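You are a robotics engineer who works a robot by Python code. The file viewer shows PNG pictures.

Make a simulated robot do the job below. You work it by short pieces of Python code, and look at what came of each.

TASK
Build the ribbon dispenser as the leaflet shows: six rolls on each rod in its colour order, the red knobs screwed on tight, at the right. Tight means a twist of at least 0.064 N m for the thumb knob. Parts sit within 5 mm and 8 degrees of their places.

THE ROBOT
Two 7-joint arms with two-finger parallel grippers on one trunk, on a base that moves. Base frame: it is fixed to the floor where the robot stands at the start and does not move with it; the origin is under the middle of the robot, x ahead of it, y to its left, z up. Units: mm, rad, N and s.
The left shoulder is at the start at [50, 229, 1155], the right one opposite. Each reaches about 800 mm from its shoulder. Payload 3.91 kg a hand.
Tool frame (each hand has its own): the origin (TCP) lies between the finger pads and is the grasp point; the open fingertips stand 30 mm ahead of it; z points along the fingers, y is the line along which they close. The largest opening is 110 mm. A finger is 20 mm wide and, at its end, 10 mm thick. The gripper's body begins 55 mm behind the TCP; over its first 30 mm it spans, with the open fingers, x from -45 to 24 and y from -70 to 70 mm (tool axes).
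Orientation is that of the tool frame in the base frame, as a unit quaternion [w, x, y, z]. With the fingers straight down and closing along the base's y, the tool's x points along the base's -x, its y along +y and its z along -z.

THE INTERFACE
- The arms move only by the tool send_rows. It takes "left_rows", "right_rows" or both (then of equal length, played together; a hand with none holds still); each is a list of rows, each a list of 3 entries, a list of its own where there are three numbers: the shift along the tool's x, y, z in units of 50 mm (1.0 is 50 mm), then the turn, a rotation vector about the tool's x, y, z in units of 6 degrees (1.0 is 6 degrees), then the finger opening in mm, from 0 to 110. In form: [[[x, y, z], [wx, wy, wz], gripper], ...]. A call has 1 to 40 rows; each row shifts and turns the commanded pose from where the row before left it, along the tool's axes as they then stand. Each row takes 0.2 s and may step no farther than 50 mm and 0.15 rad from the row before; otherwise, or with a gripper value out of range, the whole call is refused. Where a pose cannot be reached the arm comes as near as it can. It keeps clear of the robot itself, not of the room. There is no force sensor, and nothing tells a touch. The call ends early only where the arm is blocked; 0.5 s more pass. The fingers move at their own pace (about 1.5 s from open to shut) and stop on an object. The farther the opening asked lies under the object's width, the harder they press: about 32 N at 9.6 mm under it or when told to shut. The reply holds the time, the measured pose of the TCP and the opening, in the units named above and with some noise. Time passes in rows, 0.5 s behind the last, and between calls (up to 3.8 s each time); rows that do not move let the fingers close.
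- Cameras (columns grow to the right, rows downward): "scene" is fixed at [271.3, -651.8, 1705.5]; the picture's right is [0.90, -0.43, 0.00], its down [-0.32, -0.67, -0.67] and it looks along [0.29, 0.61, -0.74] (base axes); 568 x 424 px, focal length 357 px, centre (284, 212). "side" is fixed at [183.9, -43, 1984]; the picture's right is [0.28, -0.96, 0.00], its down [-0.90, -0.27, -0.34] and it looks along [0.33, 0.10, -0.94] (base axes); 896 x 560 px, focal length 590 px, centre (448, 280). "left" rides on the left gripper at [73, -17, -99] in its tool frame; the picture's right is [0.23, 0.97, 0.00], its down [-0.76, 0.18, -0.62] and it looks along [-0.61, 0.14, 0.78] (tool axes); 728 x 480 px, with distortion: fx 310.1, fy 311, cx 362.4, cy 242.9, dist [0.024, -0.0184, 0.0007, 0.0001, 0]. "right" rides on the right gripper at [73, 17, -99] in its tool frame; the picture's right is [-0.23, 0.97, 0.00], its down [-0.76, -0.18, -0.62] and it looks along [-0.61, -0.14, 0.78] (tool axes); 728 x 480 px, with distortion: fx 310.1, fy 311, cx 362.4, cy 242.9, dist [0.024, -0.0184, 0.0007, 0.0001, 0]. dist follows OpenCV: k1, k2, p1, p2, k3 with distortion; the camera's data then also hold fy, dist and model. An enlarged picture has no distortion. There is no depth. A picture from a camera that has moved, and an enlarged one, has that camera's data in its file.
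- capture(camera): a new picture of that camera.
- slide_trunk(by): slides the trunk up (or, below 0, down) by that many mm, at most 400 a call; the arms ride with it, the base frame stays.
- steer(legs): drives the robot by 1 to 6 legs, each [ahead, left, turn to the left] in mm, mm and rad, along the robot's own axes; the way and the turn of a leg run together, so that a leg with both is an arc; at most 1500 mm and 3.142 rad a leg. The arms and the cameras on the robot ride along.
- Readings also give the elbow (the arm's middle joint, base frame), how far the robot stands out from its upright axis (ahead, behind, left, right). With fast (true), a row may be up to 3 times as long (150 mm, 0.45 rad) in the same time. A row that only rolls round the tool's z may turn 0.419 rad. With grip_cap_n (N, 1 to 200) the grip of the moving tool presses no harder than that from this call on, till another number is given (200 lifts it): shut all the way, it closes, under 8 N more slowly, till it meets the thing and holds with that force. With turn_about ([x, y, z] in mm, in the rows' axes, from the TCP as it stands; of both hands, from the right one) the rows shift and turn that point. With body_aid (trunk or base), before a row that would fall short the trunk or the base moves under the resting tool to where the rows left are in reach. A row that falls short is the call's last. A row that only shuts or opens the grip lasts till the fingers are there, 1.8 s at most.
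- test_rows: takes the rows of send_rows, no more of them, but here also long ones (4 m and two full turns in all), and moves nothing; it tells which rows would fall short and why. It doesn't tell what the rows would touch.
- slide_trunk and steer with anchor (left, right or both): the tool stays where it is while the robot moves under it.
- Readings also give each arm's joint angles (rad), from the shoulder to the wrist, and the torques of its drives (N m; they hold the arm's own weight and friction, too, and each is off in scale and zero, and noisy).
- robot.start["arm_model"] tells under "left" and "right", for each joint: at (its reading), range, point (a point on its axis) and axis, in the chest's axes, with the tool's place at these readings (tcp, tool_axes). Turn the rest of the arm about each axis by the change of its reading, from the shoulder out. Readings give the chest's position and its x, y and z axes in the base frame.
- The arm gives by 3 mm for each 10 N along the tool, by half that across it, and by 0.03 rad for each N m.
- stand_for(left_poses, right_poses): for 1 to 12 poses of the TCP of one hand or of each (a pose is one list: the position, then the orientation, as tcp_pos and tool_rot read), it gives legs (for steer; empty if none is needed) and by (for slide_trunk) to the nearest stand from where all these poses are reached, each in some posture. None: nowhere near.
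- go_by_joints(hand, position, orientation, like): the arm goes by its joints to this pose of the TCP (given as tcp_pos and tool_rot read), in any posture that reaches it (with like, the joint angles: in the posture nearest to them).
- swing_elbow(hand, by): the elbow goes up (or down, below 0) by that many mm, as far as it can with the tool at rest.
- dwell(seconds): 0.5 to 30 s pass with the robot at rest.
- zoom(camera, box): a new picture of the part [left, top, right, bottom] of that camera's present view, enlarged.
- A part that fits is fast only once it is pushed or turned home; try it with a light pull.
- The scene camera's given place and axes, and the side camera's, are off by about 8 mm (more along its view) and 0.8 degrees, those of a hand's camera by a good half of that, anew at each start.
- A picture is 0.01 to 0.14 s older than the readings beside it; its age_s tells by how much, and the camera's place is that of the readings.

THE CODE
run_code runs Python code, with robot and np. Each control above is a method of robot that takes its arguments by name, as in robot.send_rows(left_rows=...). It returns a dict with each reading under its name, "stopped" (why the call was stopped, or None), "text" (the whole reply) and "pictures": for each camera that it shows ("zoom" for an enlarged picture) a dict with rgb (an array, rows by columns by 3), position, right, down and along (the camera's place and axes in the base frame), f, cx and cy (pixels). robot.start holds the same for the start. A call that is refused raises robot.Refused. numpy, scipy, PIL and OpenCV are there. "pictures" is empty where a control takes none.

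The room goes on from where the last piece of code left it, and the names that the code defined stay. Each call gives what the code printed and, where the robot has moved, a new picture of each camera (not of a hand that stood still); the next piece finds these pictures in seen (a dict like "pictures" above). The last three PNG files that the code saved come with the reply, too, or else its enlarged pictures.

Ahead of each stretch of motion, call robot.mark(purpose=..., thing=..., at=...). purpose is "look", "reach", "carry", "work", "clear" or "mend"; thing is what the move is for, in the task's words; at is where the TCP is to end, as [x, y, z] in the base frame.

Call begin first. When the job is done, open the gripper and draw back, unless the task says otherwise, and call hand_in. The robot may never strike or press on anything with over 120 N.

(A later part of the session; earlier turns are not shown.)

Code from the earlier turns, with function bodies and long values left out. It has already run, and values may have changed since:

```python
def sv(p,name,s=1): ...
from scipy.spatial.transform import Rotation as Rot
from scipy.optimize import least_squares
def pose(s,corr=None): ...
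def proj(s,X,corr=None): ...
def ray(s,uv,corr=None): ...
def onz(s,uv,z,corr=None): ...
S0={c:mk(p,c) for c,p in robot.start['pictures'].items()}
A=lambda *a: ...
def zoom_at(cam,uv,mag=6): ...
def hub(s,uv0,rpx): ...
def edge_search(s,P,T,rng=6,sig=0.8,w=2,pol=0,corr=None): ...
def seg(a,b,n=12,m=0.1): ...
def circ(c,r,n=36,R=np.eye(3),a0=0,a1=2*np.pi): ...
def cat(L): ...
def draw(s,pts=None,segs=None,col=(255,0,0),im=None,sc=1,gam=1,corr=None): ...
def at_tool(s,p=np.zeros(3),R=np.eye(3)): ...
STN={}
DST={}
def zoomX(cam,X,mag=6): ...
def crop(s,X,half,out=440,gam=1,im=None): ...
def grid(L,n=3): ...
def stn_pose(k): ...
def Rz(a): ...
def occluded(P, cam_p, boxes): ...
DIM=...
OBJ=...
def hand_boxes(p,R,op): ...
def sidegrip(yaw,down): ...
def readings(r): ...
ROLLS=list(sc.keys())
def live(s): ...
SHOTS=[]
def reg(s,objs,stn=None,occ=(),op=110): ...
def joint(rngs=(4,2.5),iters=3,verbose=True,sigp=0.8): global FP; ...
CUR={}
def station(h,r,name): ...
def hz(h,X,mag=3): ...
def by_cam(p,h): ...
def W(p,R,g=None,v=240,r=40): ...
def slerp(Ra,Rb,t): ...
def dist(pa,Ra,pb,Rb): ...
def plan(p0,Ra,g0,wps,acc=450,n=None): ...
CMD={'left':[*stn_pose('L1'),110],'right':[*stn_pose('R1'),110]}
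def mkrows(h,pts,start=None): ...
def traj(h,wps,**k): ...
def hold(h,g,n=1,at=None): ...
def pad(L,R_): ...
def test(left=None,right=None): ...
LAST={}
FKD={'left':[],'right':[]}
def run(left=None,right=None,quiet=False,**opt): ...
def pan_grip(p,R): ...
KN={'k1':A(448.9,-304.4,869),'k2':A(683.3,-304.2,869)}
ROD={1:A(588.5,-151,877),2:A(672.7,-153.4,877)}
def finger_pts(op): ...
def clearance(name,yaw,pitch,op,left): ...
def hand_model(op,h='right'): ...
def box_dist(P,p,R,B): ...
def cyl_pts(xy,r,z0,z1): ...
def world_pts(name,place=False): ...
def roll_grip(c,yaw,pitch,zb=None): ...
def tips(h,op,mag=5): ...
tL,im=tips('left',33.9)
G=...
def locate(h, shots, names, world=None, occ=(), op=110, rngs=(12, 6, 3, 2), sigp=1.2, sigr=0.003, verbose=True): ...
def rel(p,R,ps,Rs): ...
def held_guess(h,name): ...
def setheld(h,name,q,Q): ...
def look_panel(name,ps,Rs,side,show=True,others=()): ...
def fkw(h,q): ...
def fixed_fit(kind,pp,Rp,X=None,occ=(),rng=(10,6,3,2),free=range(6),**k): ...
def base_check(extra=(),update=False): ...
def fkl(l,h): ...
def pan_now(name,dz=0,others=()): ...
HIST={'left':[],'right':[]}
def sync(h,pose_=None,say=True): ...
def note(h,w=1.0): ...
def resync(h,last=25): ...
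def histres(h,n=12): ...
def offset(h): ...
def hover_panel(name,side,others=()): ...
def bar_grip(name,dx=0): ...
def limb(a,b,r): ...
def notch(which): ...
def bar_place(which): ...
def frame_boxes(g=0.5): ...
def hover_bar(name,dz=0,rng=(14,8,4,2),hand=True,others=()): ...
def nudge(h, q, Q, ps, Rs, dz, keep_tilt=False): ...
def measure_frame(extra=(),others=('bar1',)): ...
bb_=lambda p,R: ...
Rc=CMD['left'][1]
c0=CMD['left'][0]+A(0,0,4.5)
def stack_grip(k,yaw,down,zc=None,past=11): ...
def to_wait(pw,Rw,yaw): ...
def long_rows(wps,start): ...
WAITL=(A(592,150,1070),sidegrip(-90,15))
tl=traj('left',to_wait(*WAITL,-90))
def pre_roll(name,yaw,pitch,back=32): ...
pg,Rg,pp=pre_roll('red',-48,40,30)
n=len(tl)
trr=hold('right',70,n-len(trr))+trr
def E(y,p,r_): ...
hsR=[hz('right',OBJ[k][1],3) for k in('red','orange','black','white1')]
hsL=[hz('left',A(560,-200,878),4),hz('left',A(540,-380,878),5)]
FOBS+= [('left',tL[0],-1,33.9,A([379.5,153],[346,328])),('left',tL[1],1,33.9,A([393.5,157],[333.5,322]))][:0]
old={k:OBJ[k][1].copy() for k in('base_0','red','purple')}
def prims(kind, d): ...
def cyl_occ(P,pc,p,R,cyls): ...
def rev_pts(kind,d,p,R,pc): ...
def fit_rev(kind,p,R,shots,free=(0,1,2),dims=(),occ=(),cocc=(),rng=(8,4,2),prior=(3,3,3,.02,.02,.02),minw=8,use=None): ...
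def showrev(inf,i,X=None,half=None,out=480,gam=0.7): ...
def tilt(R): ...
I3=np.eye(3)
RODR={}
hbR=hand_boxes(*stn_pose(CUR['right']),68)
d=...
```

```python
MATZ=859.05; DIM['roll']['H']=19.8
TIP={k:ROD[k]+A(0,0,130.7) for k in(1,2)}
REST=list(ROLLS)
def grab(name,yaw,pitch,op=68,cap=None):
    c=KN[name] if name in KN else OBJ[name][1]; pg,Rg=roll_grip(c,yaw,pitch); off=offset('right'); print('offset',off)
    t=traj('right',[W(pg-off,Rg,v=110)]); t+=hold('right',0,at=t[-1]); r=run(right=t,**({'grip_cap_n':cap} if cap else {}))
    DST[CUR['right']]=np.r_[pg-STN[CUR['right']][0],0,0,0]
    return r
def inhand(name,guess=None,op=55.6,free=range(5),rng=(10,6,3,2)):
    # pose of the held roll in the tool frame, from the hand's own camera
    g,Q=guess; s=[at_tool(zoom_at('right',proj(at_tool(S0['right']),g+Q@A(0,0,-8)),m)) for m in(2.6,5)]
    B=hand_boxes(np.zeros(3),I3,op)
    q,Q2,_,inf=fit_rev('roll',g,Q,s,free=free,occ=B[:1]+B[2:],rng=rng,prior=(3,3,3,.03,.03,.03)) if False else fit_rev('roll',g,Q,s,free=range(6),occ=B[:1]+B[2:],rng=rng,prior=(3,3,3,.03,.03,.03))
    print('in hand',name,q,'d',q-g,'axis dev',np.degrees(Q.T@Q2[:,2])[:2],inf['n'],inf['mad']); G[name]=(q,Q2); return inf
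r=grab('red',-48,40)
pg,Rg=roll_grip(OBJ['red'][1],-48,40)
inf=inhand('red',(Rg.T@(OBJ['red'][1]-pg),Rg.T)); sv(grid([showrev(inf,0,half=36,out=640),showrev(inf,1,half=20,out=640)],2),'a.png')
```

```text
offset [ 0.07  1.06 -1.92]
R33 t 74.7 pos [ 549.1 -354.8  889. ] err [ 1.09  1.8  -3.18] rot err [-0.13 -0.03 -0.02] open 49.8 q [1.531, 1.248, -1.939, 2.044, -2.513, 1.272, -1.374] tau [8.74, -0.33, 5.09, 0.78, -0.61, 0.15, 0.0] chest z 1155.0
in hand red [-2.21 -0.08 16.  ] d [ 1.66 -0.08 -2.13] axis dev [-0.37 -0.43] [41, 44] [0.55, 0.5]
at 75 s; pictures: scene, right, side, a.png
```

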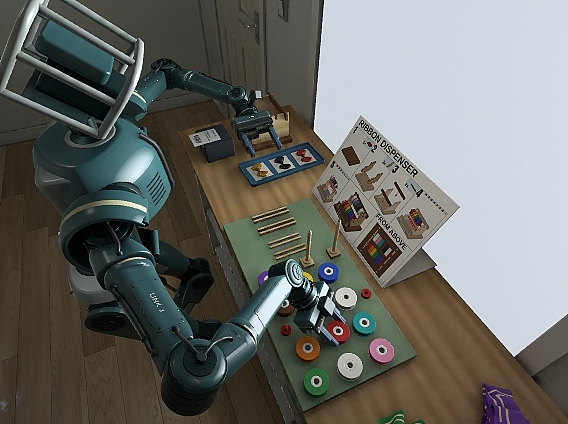

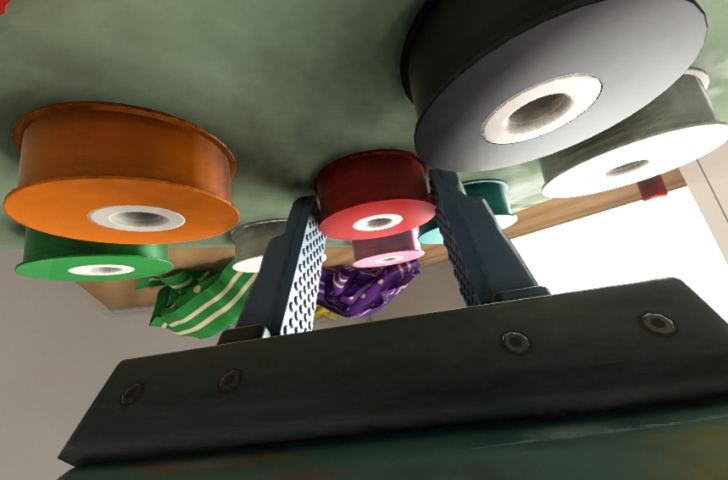

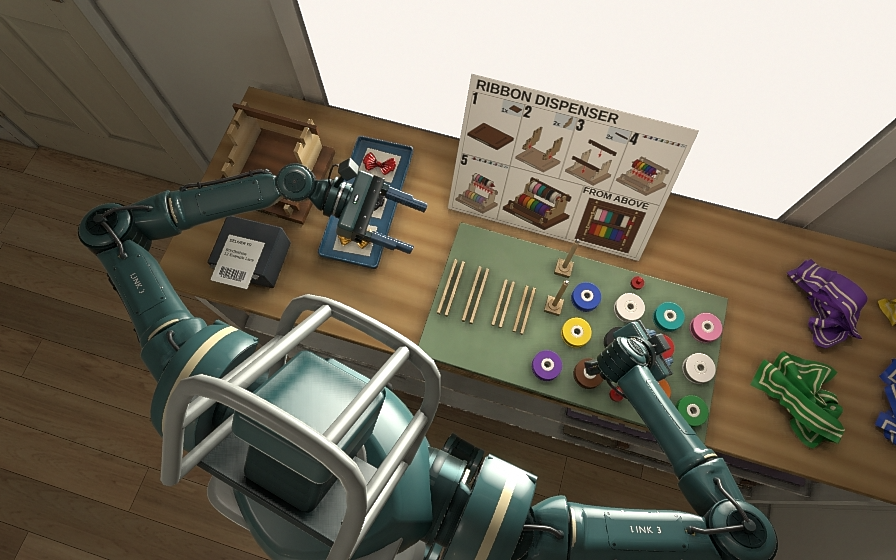

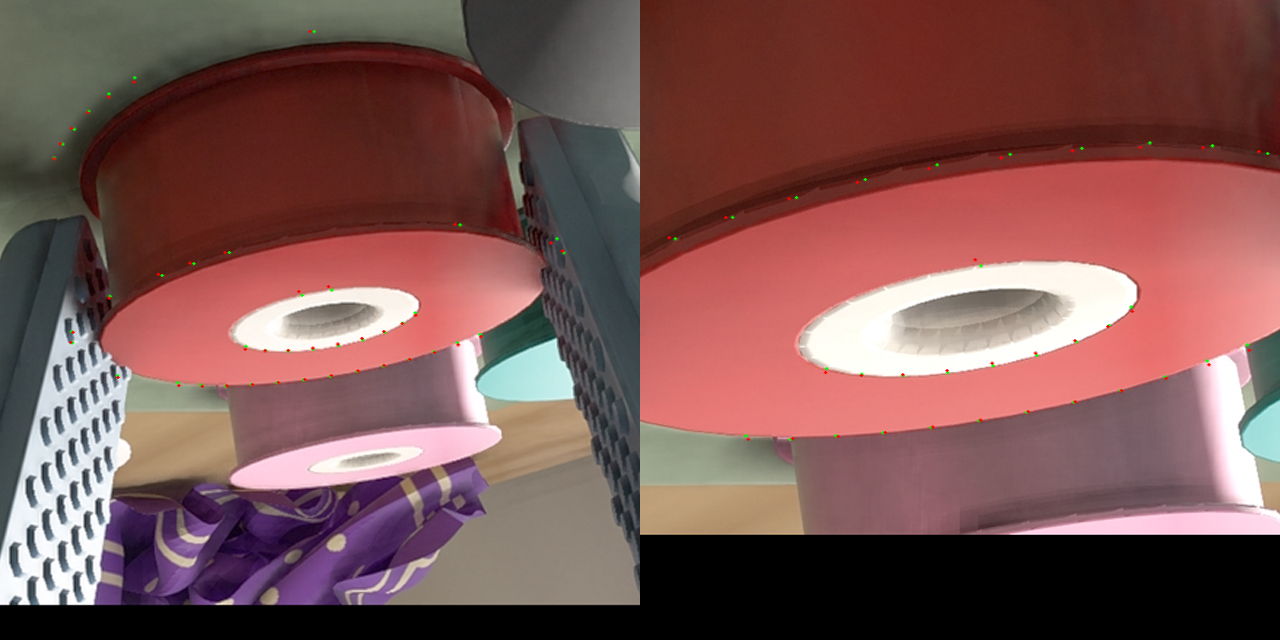

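```python
def hub_init(name,g,Q,mag=5):
    s=at_tool(zoom_at('right',proj(at_tool(S0['right']),g),mag)); pc=pose(s)[1]; rp=s['f']*11.8/((g-pc)@pose(s)[0][:,2])
    h=hub(s,proj(s,g),rp)
    if h is None: return g
    e=h[1]; _,d=ray(s,h[0]); dist_=s['f']*11.8/(max(e[1])/2); return pc+d*dist_/(d@pose(s)[0][:,2])
g0=Rg.T@(OBJ['red'][1]-pg); g1_=hub_init('red',g0,Rg.T); print(g0,g1_)
inf=inhand('red',(g1_,Rg.T),op=50,rng=(8,5,3,2)); sv(grid([showrev(inf,0,half=36,out=640),showrev(inf,1,half=20,out=640)],2),'a.png')
print('world shift',Rg@(G['red'][0]-g0))
hsR=[hz('right',OBJ[k][1],2.5) for k in('orange','black','white1')]
B=locate('right',hsR,[k for k in ROLLS if k!='red'],world=ROLLS,op=50,rngs=(20,12,6,3,2)); print('tcp - plan',stn_pose(CUR['right'])[0]-pg)
print('roll now',held_guess('right','red')[0]-OBJ['red'][1],tilt(held_guess('right','red')[1]))
sv(crop(zoomX('scene',OBJ['red'][1]),OBJ['red'][1],110,700),'b.png')
```

```text
[-3.88 -0.   18.13] [-10.59  -0.7   28.4 ]
in hand red [-10.22  -0.83  27.52] d [ 0.38 -0.14 -0.88] axis dev [-0.76  0.61] [68, 61] [0.23, 0.19]
world shift [ 6.67 -8.65 -3.12]
R33 d [-0.85  1.13  1.59] [ 0.09  0.11 -0.09] n 307 mad 0.24 tcp [ 548.25 -353.67  890.59]
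tcp - plan [0.17 1.87 0.33]
roll now [ 6.78 -6.83 -2.79] [-0.68  0.64]
at 75 s; pictures: a.png, b.png
```

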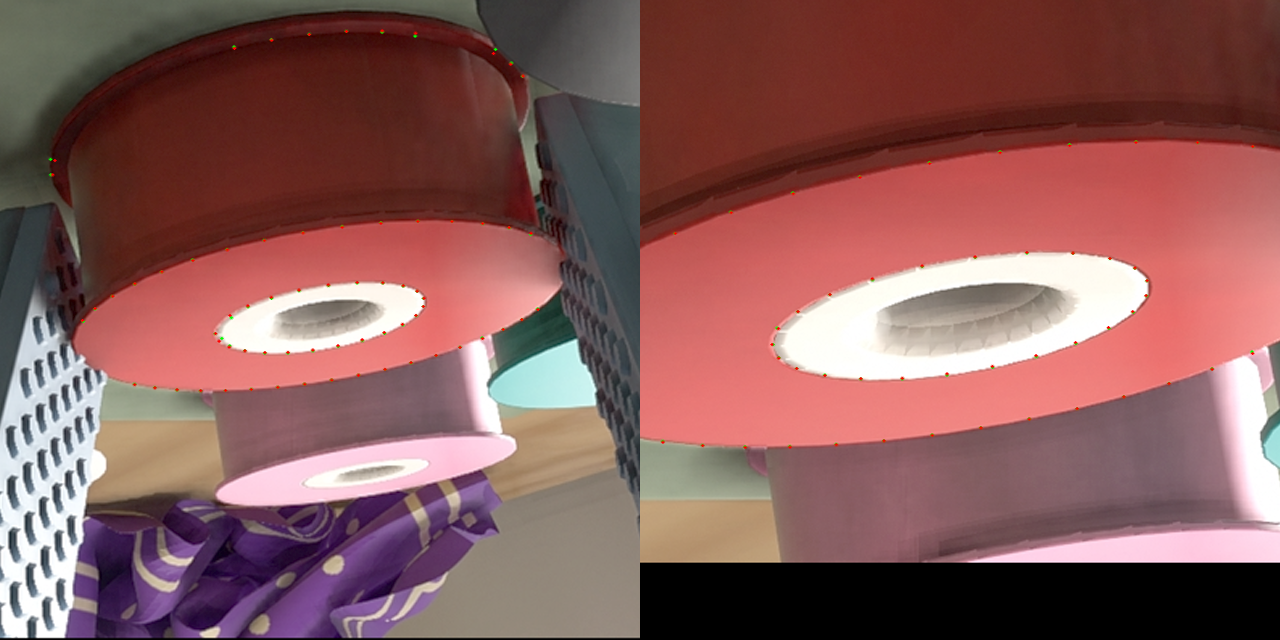

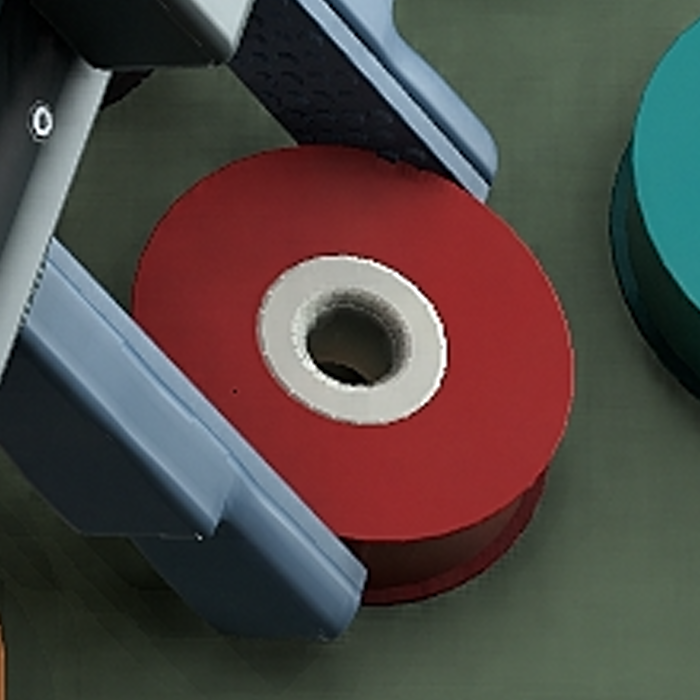

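```python
s=zoomX('scene',OBJ['red'][1]); X=OBJ['red'][1]
a=np.radians(np.arange(0,360,15)); P=X+27*np.stack([np.cos(a),np.sin(a),0*a],1); T_=np.stack([-np.sin(a),np.cos(a),0*a],1)
u,n,w=edge_search(s,P,T_,9); Pm=onz(s,u,X[2])-X
print([(int(round(np.degrees(t))),round(float(np.hypot(*p[:2])),1)) for t,p,k in zip(a,Pm,w) if k>10])
P=X+11.5*np.stack([np.cos(a),np.sin(a),0*a],1); u,n,w=edge_search(s,P,T_,4,pol=0); Pm=onz(s,u,X[2])-X
print([(int(round(np.degrees(t))),round(float(np.hypot(*p[:2])),1)) for t,p,k in zip(a,Pm,w) if k>10])
im=draw(s,pts=np.vstack([circ(X,27.8,60)[0],circ(X,11.8,30)[0]]),sc=1); c=crop(s,X,100,800); sv(draw(c,pts=np.vstack([circ(X,27.8,60)[0],circ(X,11.8,30)[0]]),col=(0,255,0),gam=0.7),'a.png')
sv(crop(live(hz('left',X,6)),X,130,800,0.7),'b.png')
```

```text
[(0, 27.7), (15, 27.3), (30, 28.1), (60, 27.2), (75, 27.5), (90, 27.9), (105, 28.1), (120, 28.1), (135, 27.8), (150, 25.7), (165, 24.9), (180, 30.2), (195, 29.1), (210, 27.9), (225, 26.5), (240, 24.3), (255, 24.8), (270, 25.4), (285, 26.3), (300, 27.1), (315, 27.8), (330, 28.1), (345, 28.0)]
[(0, 12.5), (15, 12.4), (30, 12.4), (45, 12.5), (60, 12.5), (75, 12.5), (90, 12.4), (105, 12.4), (120, 12.1), (135, 11.7), (150, 11.2), (165, 10.5), (180, 10.0), (270, 10.2), (285, 10.7), (300, 11.3), (315, 11.7), (330, 12.0), (345, 12.3)]
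at 75 s; pictures: a.png, b.png
```

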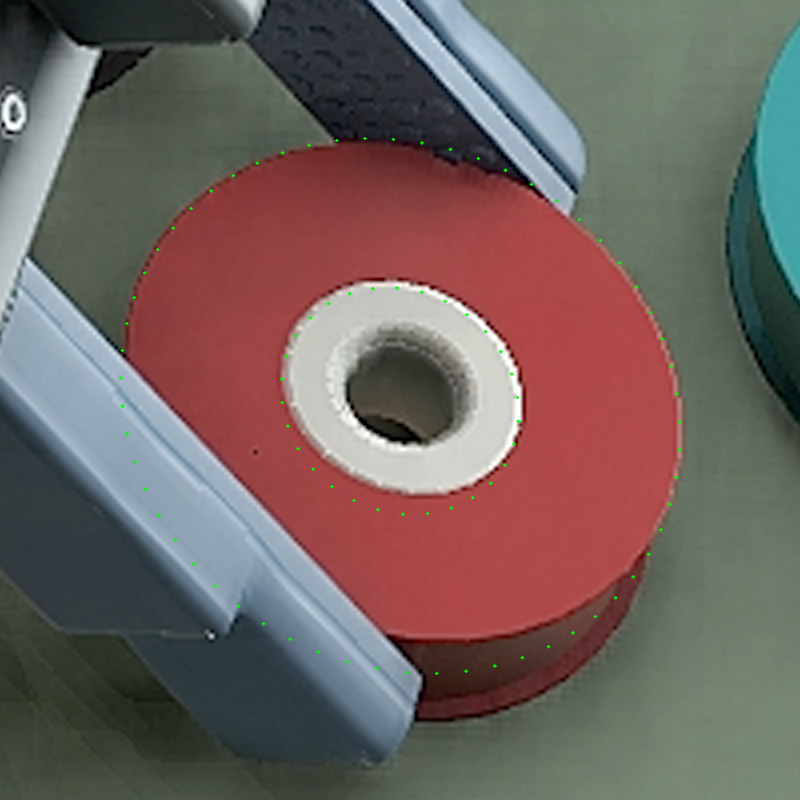

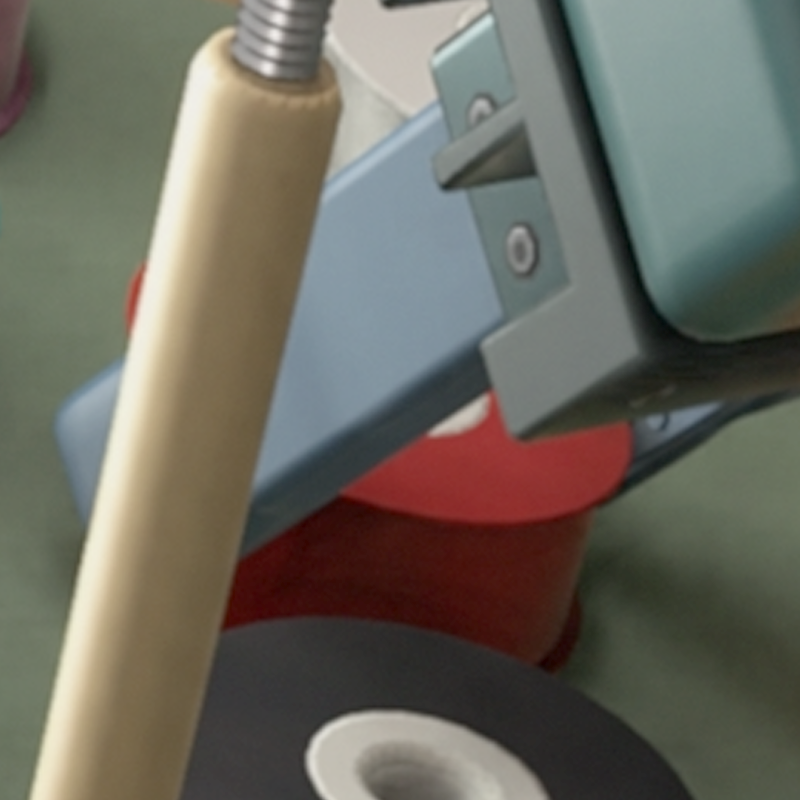

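```python
_rev0=rev_pts
def rev_pts(kind,d,p,R,pc):
    if 'sq' not in d: return _rev0(kind,d,p,R,pc)
    S=A(1,1-d['sq']/55.6,1); P,T_,V=_rev0(kind,d,np.zeros(3),I3,((pc-p)@R)/S)
    return (P*S)@R.T+p,(T_*S)@R.T,V
_pr0=prims
def prims(kind,d):
    a,b=_pr0(kind,d)
    if 'sq' in d: b=[(z0,z1,r_-max(d['sq'],0)/2) for z0,z1,r_ in b]
    return a,b
DIM['roll']['sq']=0.0
def inhand(name,guess=None,op=54,sq=None,rng=(10,6,3,2)):
    g,Q=guess or G[name]; s=[at_tool(zoom_at('right',proj(at_tool(S0['right']),g+Q@A(0,0,-6)),m)) for m in(2.6,5)]
    B=hand_boxes(np.zeros(3),I3,op+1); DIM['roll']['sq']=max(0,55.6-op-1) if sq is None else sq
    q,Q2,d,inf=fit_rev('roll',g,Q,s,free=range(6),dims=['sq'],occ=B[:1]+B[2:],rng=rng,prior=(3,3,3,.02,.02,.02))
    z=Q2[:,2]; y=A(0,1,0)-z*z[1]; y/=np.linalg.norm(y); Q2=np.stack([np.cross(y,z),y,z],1)
    print('in hand',name,q,'d',q-g,'axis dev',np.degrees(Q.T@Q2[:,2])[:2],'sq %.1f'%d['sq'],inf['n'],inf['mad']); G[name]=(q,Q2); DIM['roll']['sq']=d['sq']; return inf
p_,R_=stn_pose(CUR['right']); note('right')
inf=inhand('red',(R_.T@(OBJ['red'][1]+A(0.7,0.8,0)-p_),R_.T@Rz(-48)),op=49.8)
REST.remove('red')
def roll_pose(name,k,yaw,zb):
    # TCP pose that puts the held roll upright on rod k's axis with its underside at zb
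    g,Q=G[name]; R=Rz(yaw)@Q.T; return A(*TIP[k][:2],zb+19.8)-R@g,R
def carry_roll(name,k,yaw,via=None,clear=5):
    resync('right'); c0,Rc=CMD['right'][:2]; pt,Rt=roll_pose(name,k,yaw,TIP[k][2]+clear)
    d=pt-c0; hz_=pt[2]+14
    wps=[W(c0+A(0,0,42),Rc,r=25,v=200)]+(via or [W(A(*(c0+d*0.35)[:2],hz_),slerp(Rc,Rt,0.55),r=70)])+[W(A(*pt[:2],hz_),Rt,r=13),W(pt,Rt,v=70)]
    t=traj('right',wps); return t,pt,Rt
def check_carry(name,t,op=55):
    Wp=world_pts(name); out=[]
    for p,R,g in t:
        a=box_dist(Wp,p,R,hand_model(op)).min()
        if name in G:
            q=(Wp-(p+R@G[name][0]))@(R@G[name][1]); rad,H=(28,19.8) if name not in KN else (13,9.8); dr=np.hypot(q[:,0],q[:,1])-rad; dz=np.maximum(q[:,2],-H-q[:,2])
            a=min(a,(np.hypot(np.maximum(dr,0),np.maximum(dz,0))+np.minimum(np.maximum(dr,dz),0)).min())
        out.append(int(a))
    return out
t,pt,Rt=carry_roll('red',1,-85); print(check_carry('red',t),test(right=t))
pe,Re=roll_pose('red',1,-85,ROD[1][2]); print(robot.test_rows(right_rows=mkrows('right',t[::2]+[t[-1],(pe,Re,0)]))['text'])
```

```text
in hand red [-4.22  0.16 18.41] d [ 0.33  0.43 -0.71] axis dev [0.38 0.12] sq 4.8 [82, 69] [0.11, 0.1]
[13, 19, 50, 71, 53, 67, 35, 18, 12, 4] every row is in reach
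every row is in reach
at 75 s; pictures: scene, side, 412_zoom.png, 413_zoom.png
```

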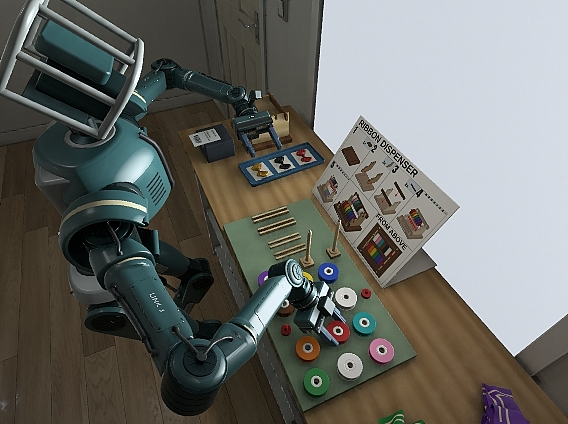

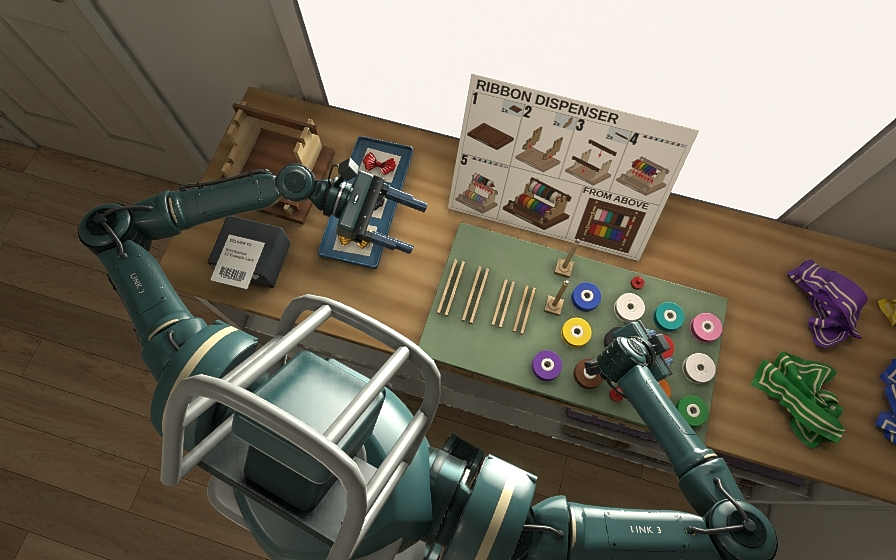

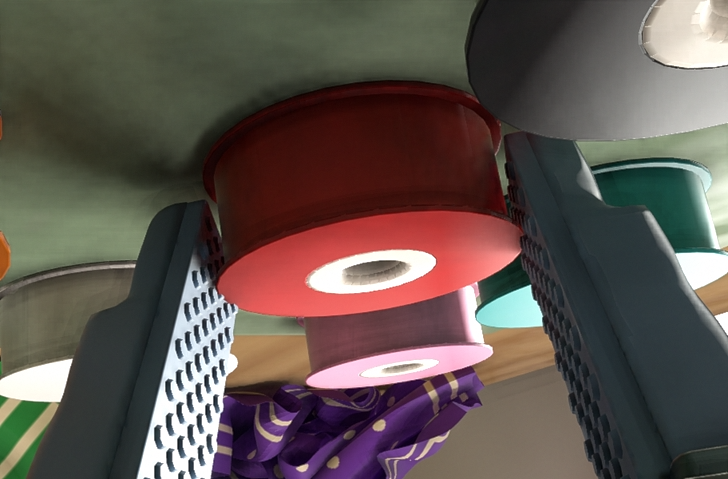

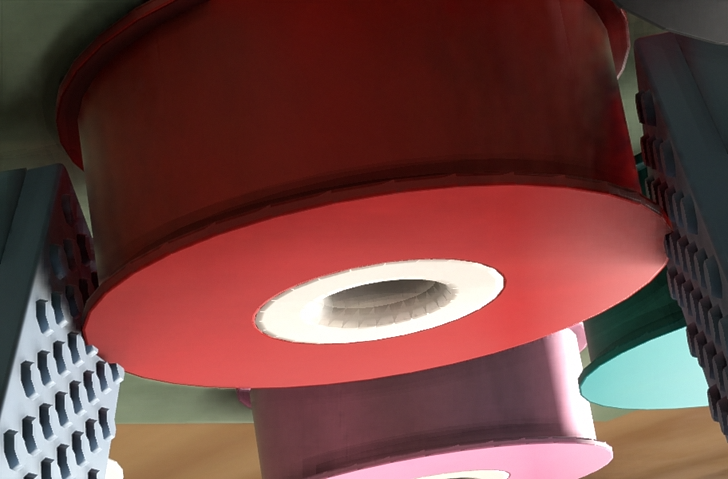

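```python
robot.mark(purpose='carry',thing='red roll',at=pe.round(1).tolist())
r=run(right=t,grip_cap_n=8)
STACK={1:[],2:[]}
def stack_occ(): return [(ROD[k],I3,[(0,19.8*len(STACK[k]),28.3)]) for k in(1,2) if STACK[k]]
def left_fix():
    # the idle left camera, placed on the standing things
    hs=[hz('left',A(560,-200,878),4),hz('left',A(600,-330,878),5)]
    oc=hand_boxes(*CMD['right'][:2],60)+[(ROD[k],I3,A(-29,-29,0),A(29,29,20*len(STACK[k]))) for k in(1,2) if STACK[k]]
    if len(REST)>=2: locate('left',hs,REST,op=72,occ=oc,rngs=(5,3,2),sigp=3,verbose=False)
def align(name,k,show=True,kind='roll'):
    op=LAST['right_opening']; inf0=inhand(name,op=op); g,Qg=G[name]
    p0=(CMD['right'][0]+STN[CUR['right']][0])/2; R_=slerp(CMD['right'][1],STN[CUR['right']][1],0.5)
    q0,Q0=p0+R_@g,R_@Qg; hb=hand_boxes(p0,R_,op)
    sh=[zoomX('scene',q0-A(0,0,15)),zoomX('side',q0-A(0,0,15)),live(hz('left',q0-A(0,0,25),6))]
    el=A(*LAST['right_elbow']); arm=[limb(el,p0-R_[:,2]*190,45)]
    q,Q,_,inf=fit_rev('roll',q0,Q0,sh,free=range(5),occ=hb+arm,rng=(10,6,3,2),prior=(3,3,3,.005,.005,.005))
    DST[CUR['right']]=np.r_[q-Q@Qg.T@g-STN[CUR['right']][0],Rot.from_matrix(Q@Qg.T@STN[CUR['right']][1].T).as_rotvec()]
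    co=[(q,Q,[(-20.3,0.5,28.3)])]+stack_occ(); tipq=ROD[k]+RODR[k]@A(0,0,130.7)
    qr,Qr,_,infr=fit_rev('rod',ROD[k],RODR[k],sh,free=(0,1,3,4),occ=hb+arm,cocc=co,rng=(6,3,2),prior=(.3,.3,.3,.01,.01,.01)); tip=qr+Qr@A(0,0,130.7)
    bot=q+Q@A(0,0,-19.8); print('outside cams: roll-tip',bot-tip,'tilt',tilt(Q),inf['n'],inf['mad'],'| tip moved',tip-TIP[k],infr['n'])
    hs=[live(hz('right',tip-A(0,0,z),m)) for z,m in((22,5),(60,2.5))]; hb2=hand_boxes(*stn_pose(CUR['right']),op)
    q2,Q2,_,inf2=fit_rev('rod',qr,Qr,hs,free=(0,1,3,4),occ=hb2[:1]+hb2[2:],cocc=co,rng=(8,4,2),prior=(3,3,3,.004,.004,.004)); tip2=q2+Q2@A(0,0,130.7)
    print('hand cam:     roll-tip',bot-tip2,inf2['n'],inf2['mad'])
    if show: sv(grid([showrev(inf,0,q-A(0,0,15)),showrev(inf,1,q-A(0,0,15)),showrev(inf,2,q-A(0,0,15)),showrev(inf0,0,half=36),showrev(inf2,0,tip-A(0,0,15),25),showrev(infr,2,tip-A(0,0,15),25)]),'a.png')
    return bot,Q,tip,tip2
left_fix(); bot,Q,tip,tip2=align('red',1); note('right')
```

```text
R34 t 77.2 pos [ 588.5 -135.3 1040.8] err [ 0.82  1.02 -2.66] rot err [-0.25  0.1  -0.1 ] open 51.8 q [2.044, 0.339, -2.059, 1.726, -1.545, 1.81, -0.586] tau [13.06, 0.66, 4.77, -1.47, -0.46, 0.56, -0.08] chest z 1154.7
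in hand red [-4.38  0.08 18.87] d [-0.16 -0.08  0.46] axis dev [-0.12  0.04] sq 2.8 [82, 69] [0.15, 0.13]
outside cams: roll-tip [ 0.13 -0.63  3.3 ] tilt [0.08 0.42] [74, 0, 23] [0.19, None, 0.55] | tip moved [ 0.03  0.   -0.  ] [65, 0, 16]
hand cam:     roll-tip [ 0.29 -0.86  3.3 ] [18, 41] [0.09, 0.11]
at 77 s; pictures: scene, right, side, a.png
```

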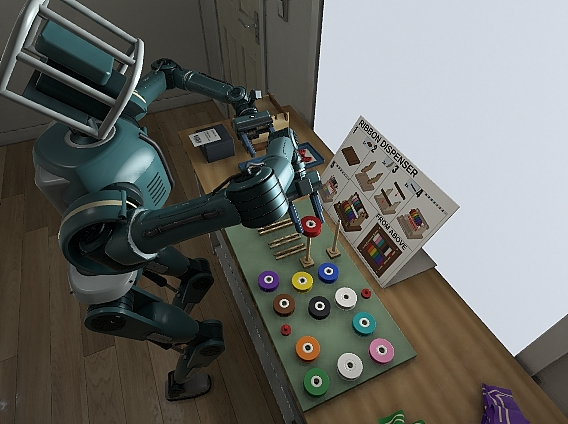

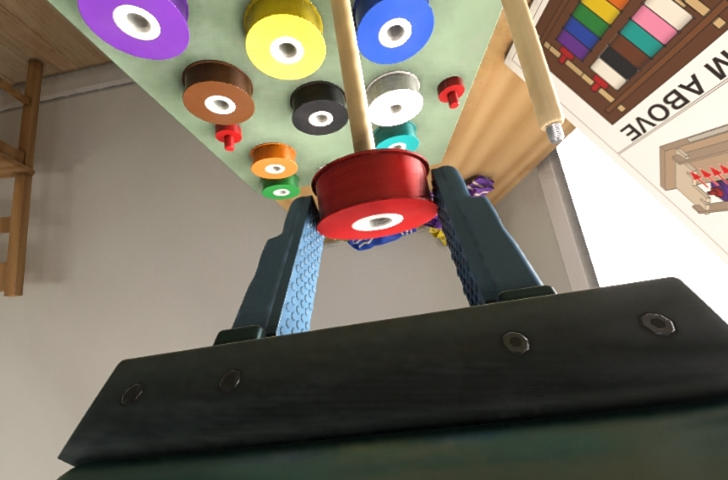

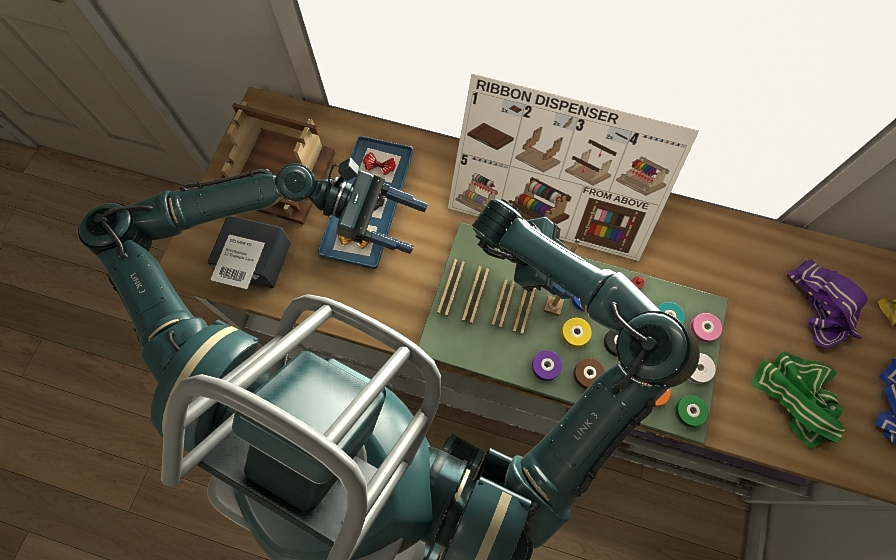

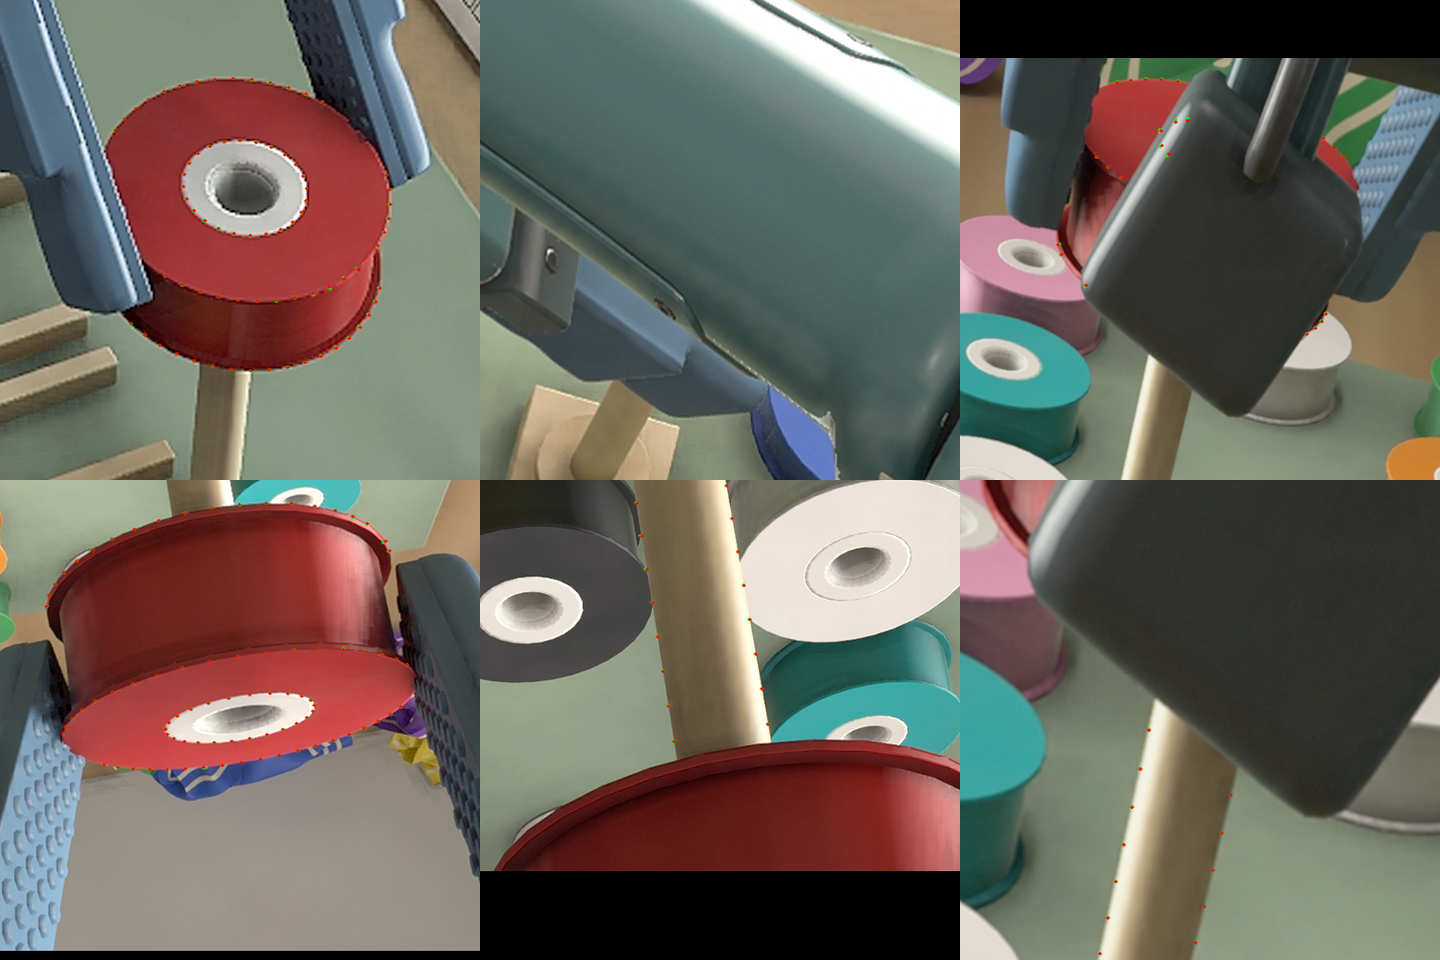

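```python
def loc_right(names=None,op=None,extra=(),rngs=(8,4,2),n=3):
    op=op or LAST['right_opening']; L=at_tool(S0['right'],*stn_pose(CUR['right'])); names=names or REST; c=[]
    for k in names:
        X=OBJ[k][1]; u=proj(L,X); Rc_,pc=pose(L); dd=(X-pc)@Rc_[:,2]
        if dd>40 and 30<u[0]<700 and 5<u[1]<290 and not occluded(X[None],pc,hand_boxes(*stn_pose(CUR['right']),op)[:1]+hand_boxes(*stn_pose(CUR['right']),op)[2:]+list(extra))[0]: c.append((np.linalg.norm(X-pc),k))
    if not c: print('nothing in view'); return None
    hs=[hz('right',OBJ[k][1],float(np.clip(d/55,2,4.5))) for d,k in sorted(c)[:n]]
    oc=list(extra)+[(ROD[k],Rz(a),A(-28,-12,0),A(28,12,20*len(STACK[k]))) for k in(1,2) if STACK[k] for a in(0,45,90,135)]
    return locate('right',hs,names,op=op,occ=oc,rngs=rngs,sigp=2)
def held_box(name): p,R=held_guess('right',name); return [(p,R@Rz(a),A(-28.5,-12,-20.5),A(28.5,12,0.5)) for a in(0,45,90,135)]
loc_right(extra=held_box('red')); q,Q=held_guess('right','red'); b2=q+Q@A(0,0,-19.8); print('by standing rolls',b2-TIP[1],tilt(Q))
err=((bot-tip)+(bot-tip2)+(b2-TIP[1]))/3; print(err)
c0,Rc=CMD['right'][:2]; c1=c0-A(err[0],err[1],0)
t=[(c1-A(0,0,z),Rc,0) for z in(1.5,5,10,16,23,29)]
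r=run(right=t)
inf0=inhand('red',op=LAST['right_opening'])
DST[CUR['right']]=np.r_[(CMD['right'][0]-STN[CUR['right']][0])*0.3,0,0,0]
loc_right(extra=held_box('red'),rngs=(14,8,4,2)); q,Q=held_guess('right','red'); print('roll',q+Q@A(0,0,-19.8)-TIP[1],tilt(Q))
sv(crop(zoomX('scene',q),q-A(0,0,10),130,600),'a.png')
```

```text
R34 d [-0.25 -0.67  1.22] [ 0.02  0.08 -0.04] n 244 mad 0.30 tcp [ 588.25 -135.97 1042.02]
by standing rolls [ 0.38 -0.24  3.37] [0.21 0.34]
[ 0.26 -0.58  3.32]
R35 t 78.7 pos [ 588.7 -135.4 1011.5] err [ 1.29  0.34 -2.96] rot err [-0.17  0.18 -0.13] open 51.8 q [2.0, 0.326, -2.098, 1.733, -1.576, 1.761, -0.55] tau [13.46, 0.13, 5.05, -1.84, -0.4, 0.44, -0.01] chest z 1155.0
in hand red [-4.35  0.09 18.83] d [ 0.03  0.01 -0.03] axis dev [ 0.03 -0.03] sq 2.8 [81, 70] [0.15, 0.12]
R35 d [-0.4  -0.6   2.73] [-0.08  0.04  0.14] n 238 mad 0.27 tcp [ 588.3  -136.   1014.23]
roll [  0.47  -0.23 -24.41] [0.22 0.34]
at 79 s; pictures: scene, right, side, a.png
```

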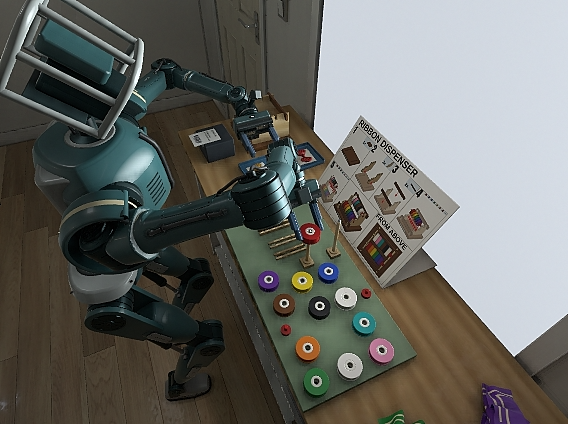

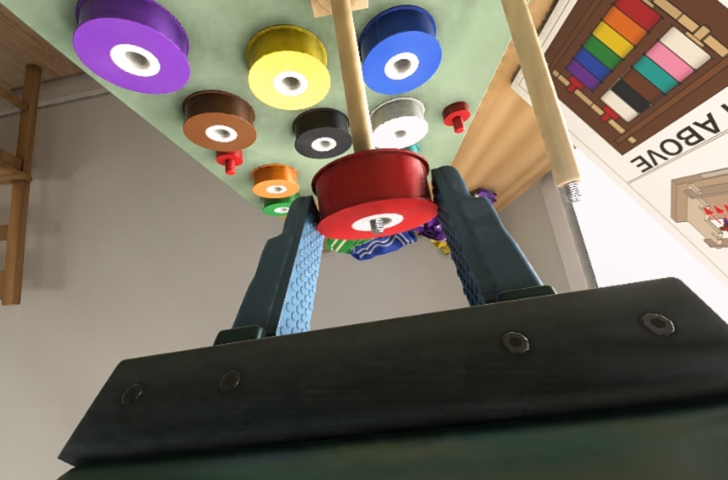

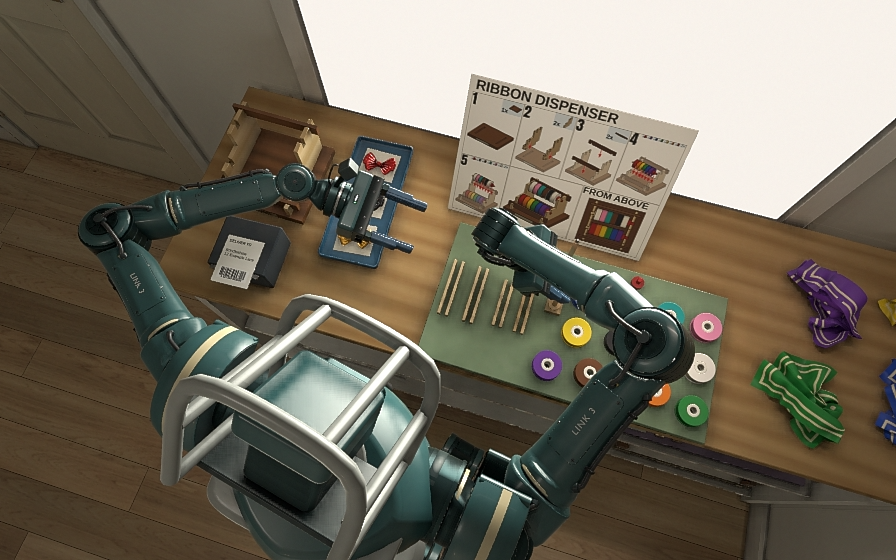

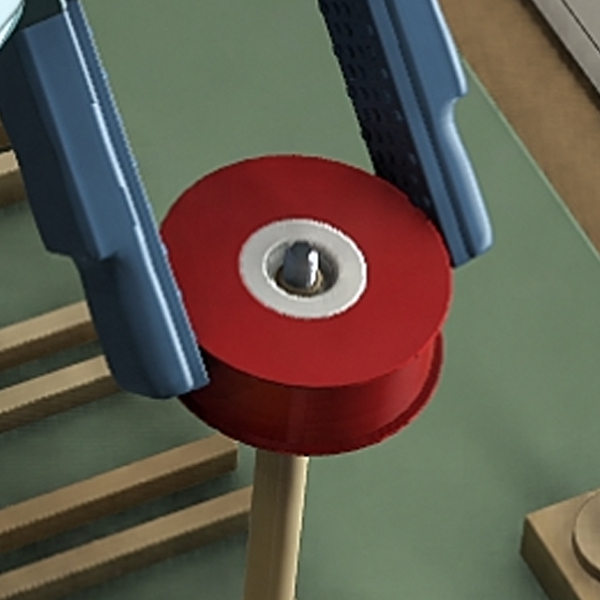

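```python
def lower(name,k,bot_now,lat=(0,0),rest=0.3):
    c0,Rc=CMD['right'][:2]; zb=ROD[k][2]+19.8*len(STACK[k]); c1=c0+A(lat[0],lat[1],zb+rest-bot_now)
    t=traj('right',[W(c1+A(0,0,10),Rc,v=150,r=5),W(c1,Rc,v=60)]) if c0[2]-c1[2]>14 else traj('right',[W(c1,Rc,v=60)])
    return t
t=lower('red',1,q[2]-19.8,(-0.3,0.2)); r=run(right=t)
inf0=inhand('red',op=LAST['right_opening'])
DST[CUR['right']]=np.r_[(CMD['right'][0]-STN[CUR['right']][0])*0.3,0,0,0]
loc_right(extra=held_box('red'),rngs=(14,8,4,2)); q,Q=held_guess('right','red'); print('roll',q+Q@A(0,0,-19.8)-ROD[1],tilt(Q))
sv(crop(zoomX('scene',q+A(0,0,50)),q+A(0,0,50),200,800),'a.png')
```

```text
R36 t 80.2 pos [ 588.4 -137.5  906.7] err [ 1.29 -1.96 -1.77] rot err [-0.25  0.16  0.05] open 51.8 q [1.792, 0.271, -2.192, 1.672, -1.717, 1.634, -0.447] tau [13.53, -0.14, 4.3, -1.77, -0.47, 0.43, -0.04] chest z 1155.0
in hand red [-4.28  0.11 18.7 ] d [ 0.07  0.02 -0.13] axis dev [0.08 0.01] sq 2.9 [79, 63] [0.12, 0.12]
R36 d [0.65 0.77 3.29] [ 0.03  0.03 -0.07] n 331 mad 0.25 tcp [ 589.05 -136.73  909.99]
roll [ 1.23 -0.77  2.1 ] [0.19 0.22]
at 80 s; pictures: scene, right, side, a.png
```

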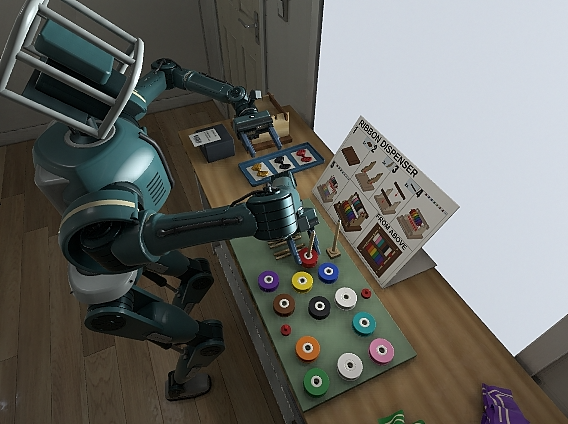

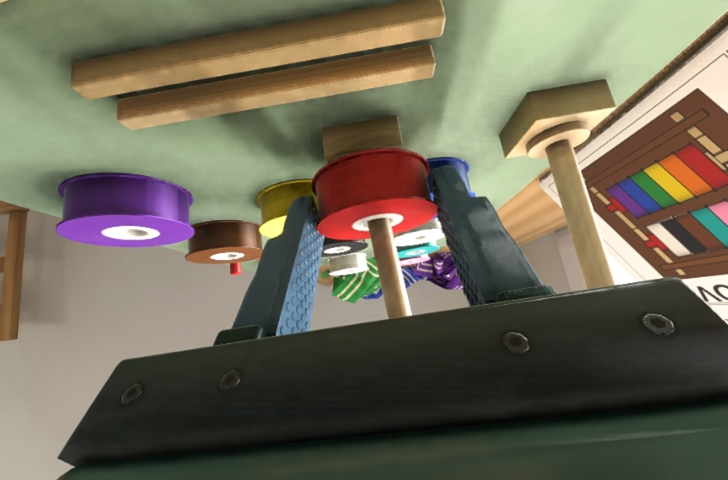

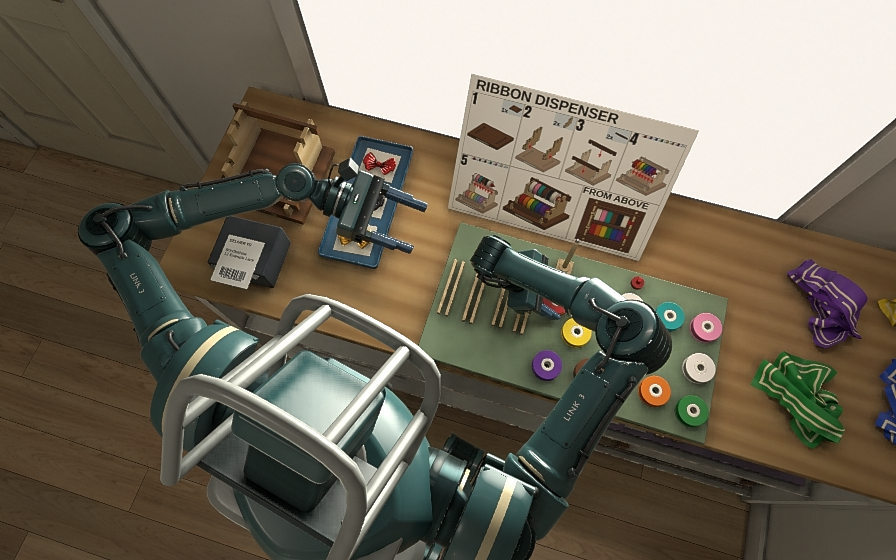

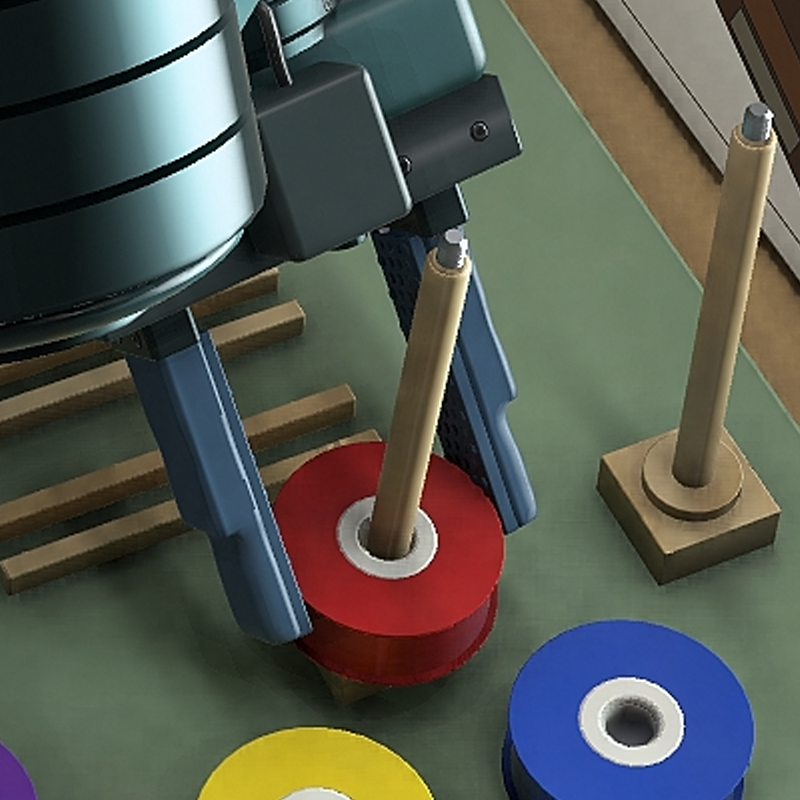

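```python
def rod_now(k,hand=True,show=None,free=(0,1,3,4),rng=(14,8,4,2),Q0=None):
    hb=hand_boxes(*stn_pose(CUR['right']),LAST.get('right_opening',60)); p_,R_=stn_pose(CUR['right'])
    hb+=[(p_,R_,A(24,-5,-140),A(103,39,-85)),limb(A(*LAST['right_elbow']),p_-R_[:,2]*190,48)]
    X=TIP[k]-A(0,0,25); sh=[zoomX('scene',X),zoomX('side',X),live(hz('left',X,6))]
    n=len(STACK[k]); co=stack_occ()
    best=None
    q,Q,_,inf=fit_rev('rod',ROD[k],RODR[k] if Q0 is None else Q0,sh,free=free,occ=hb,cocc=co,rng=rng,prior=(.5,.5,.3,.03,.03,.03),use=lambda s,P:P[:,2]>19.8*n+22*(n<5)+1)
    tip=q+Q@A(0,0,130.7); print('rod',k,'tip off',tip-A(*ROD[k][:2],TIP[k][2]),'tilt',tilt(Q),inf['n'],inf['mad']); RODR[k]=Q; TIP[k]=A(tip[0],tip[1],TIP[k][2])
    if show: sv(grid([showrev(inf,i,tip-A(0,0,20),40) for i in range(3)]),show)
    return inf
inf=rod_now(1)
def leave_to(name,yaw,pitch,via,op=68,back=30,rel_op=68,settle=None,vend=150):
    c0,Rc=CMD['right'][:2]; c0=c0+(0 if settle is None else settle); pg,Rg,pp=pre_roll(name,yaw,pitch,back)
    t0=([(c0,Rc,0)] if settle is not None else [])+[(c0,Rc,rel_op)]
    t1=plan(c0,Rc,rel_op,[W(p,slerp(Rc,Rg,f),g,r=rr) for p,f,g,rr in via(c0,pp)]+[W(pp,Rg,op,v=vend)])
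    return t0,t1,pg
def clear_of(name,t,op=68): Wp=world_pts(name); return [int(box_dist(Wp,p,R,hand_model(g if g>0 else op)).min()) for p,R,g in t]
STACK[1].append('red')
via=lambda c0,pp:[(c0+A(-3,32,42),0,68,25),(A(520,-100,985),0.2,68,45),(A(470,-200,990),0.7,68,60),(pp+A(-5,12,35),1,68,30)]
t0,t1,pg=leave_to('orange',-70,40,via,settle=A(-0.8,0.5,-1.5))
print(clear_of('orange',t1),test(right=t0+t1))
```

```text
rod 1 tip off [ 7.1   4.18 -0.23] tilt [2.78 1.99] [30, 0, 0] [1.63, None, None]
[4, 12, 23, 23, 34, 51, 59, 61, 53, 52, 39, 32] every row is in reach
at 80 s; pictures: scene, side, 447_zoom.png, 448_zoom.png, 449_zoom.png
```

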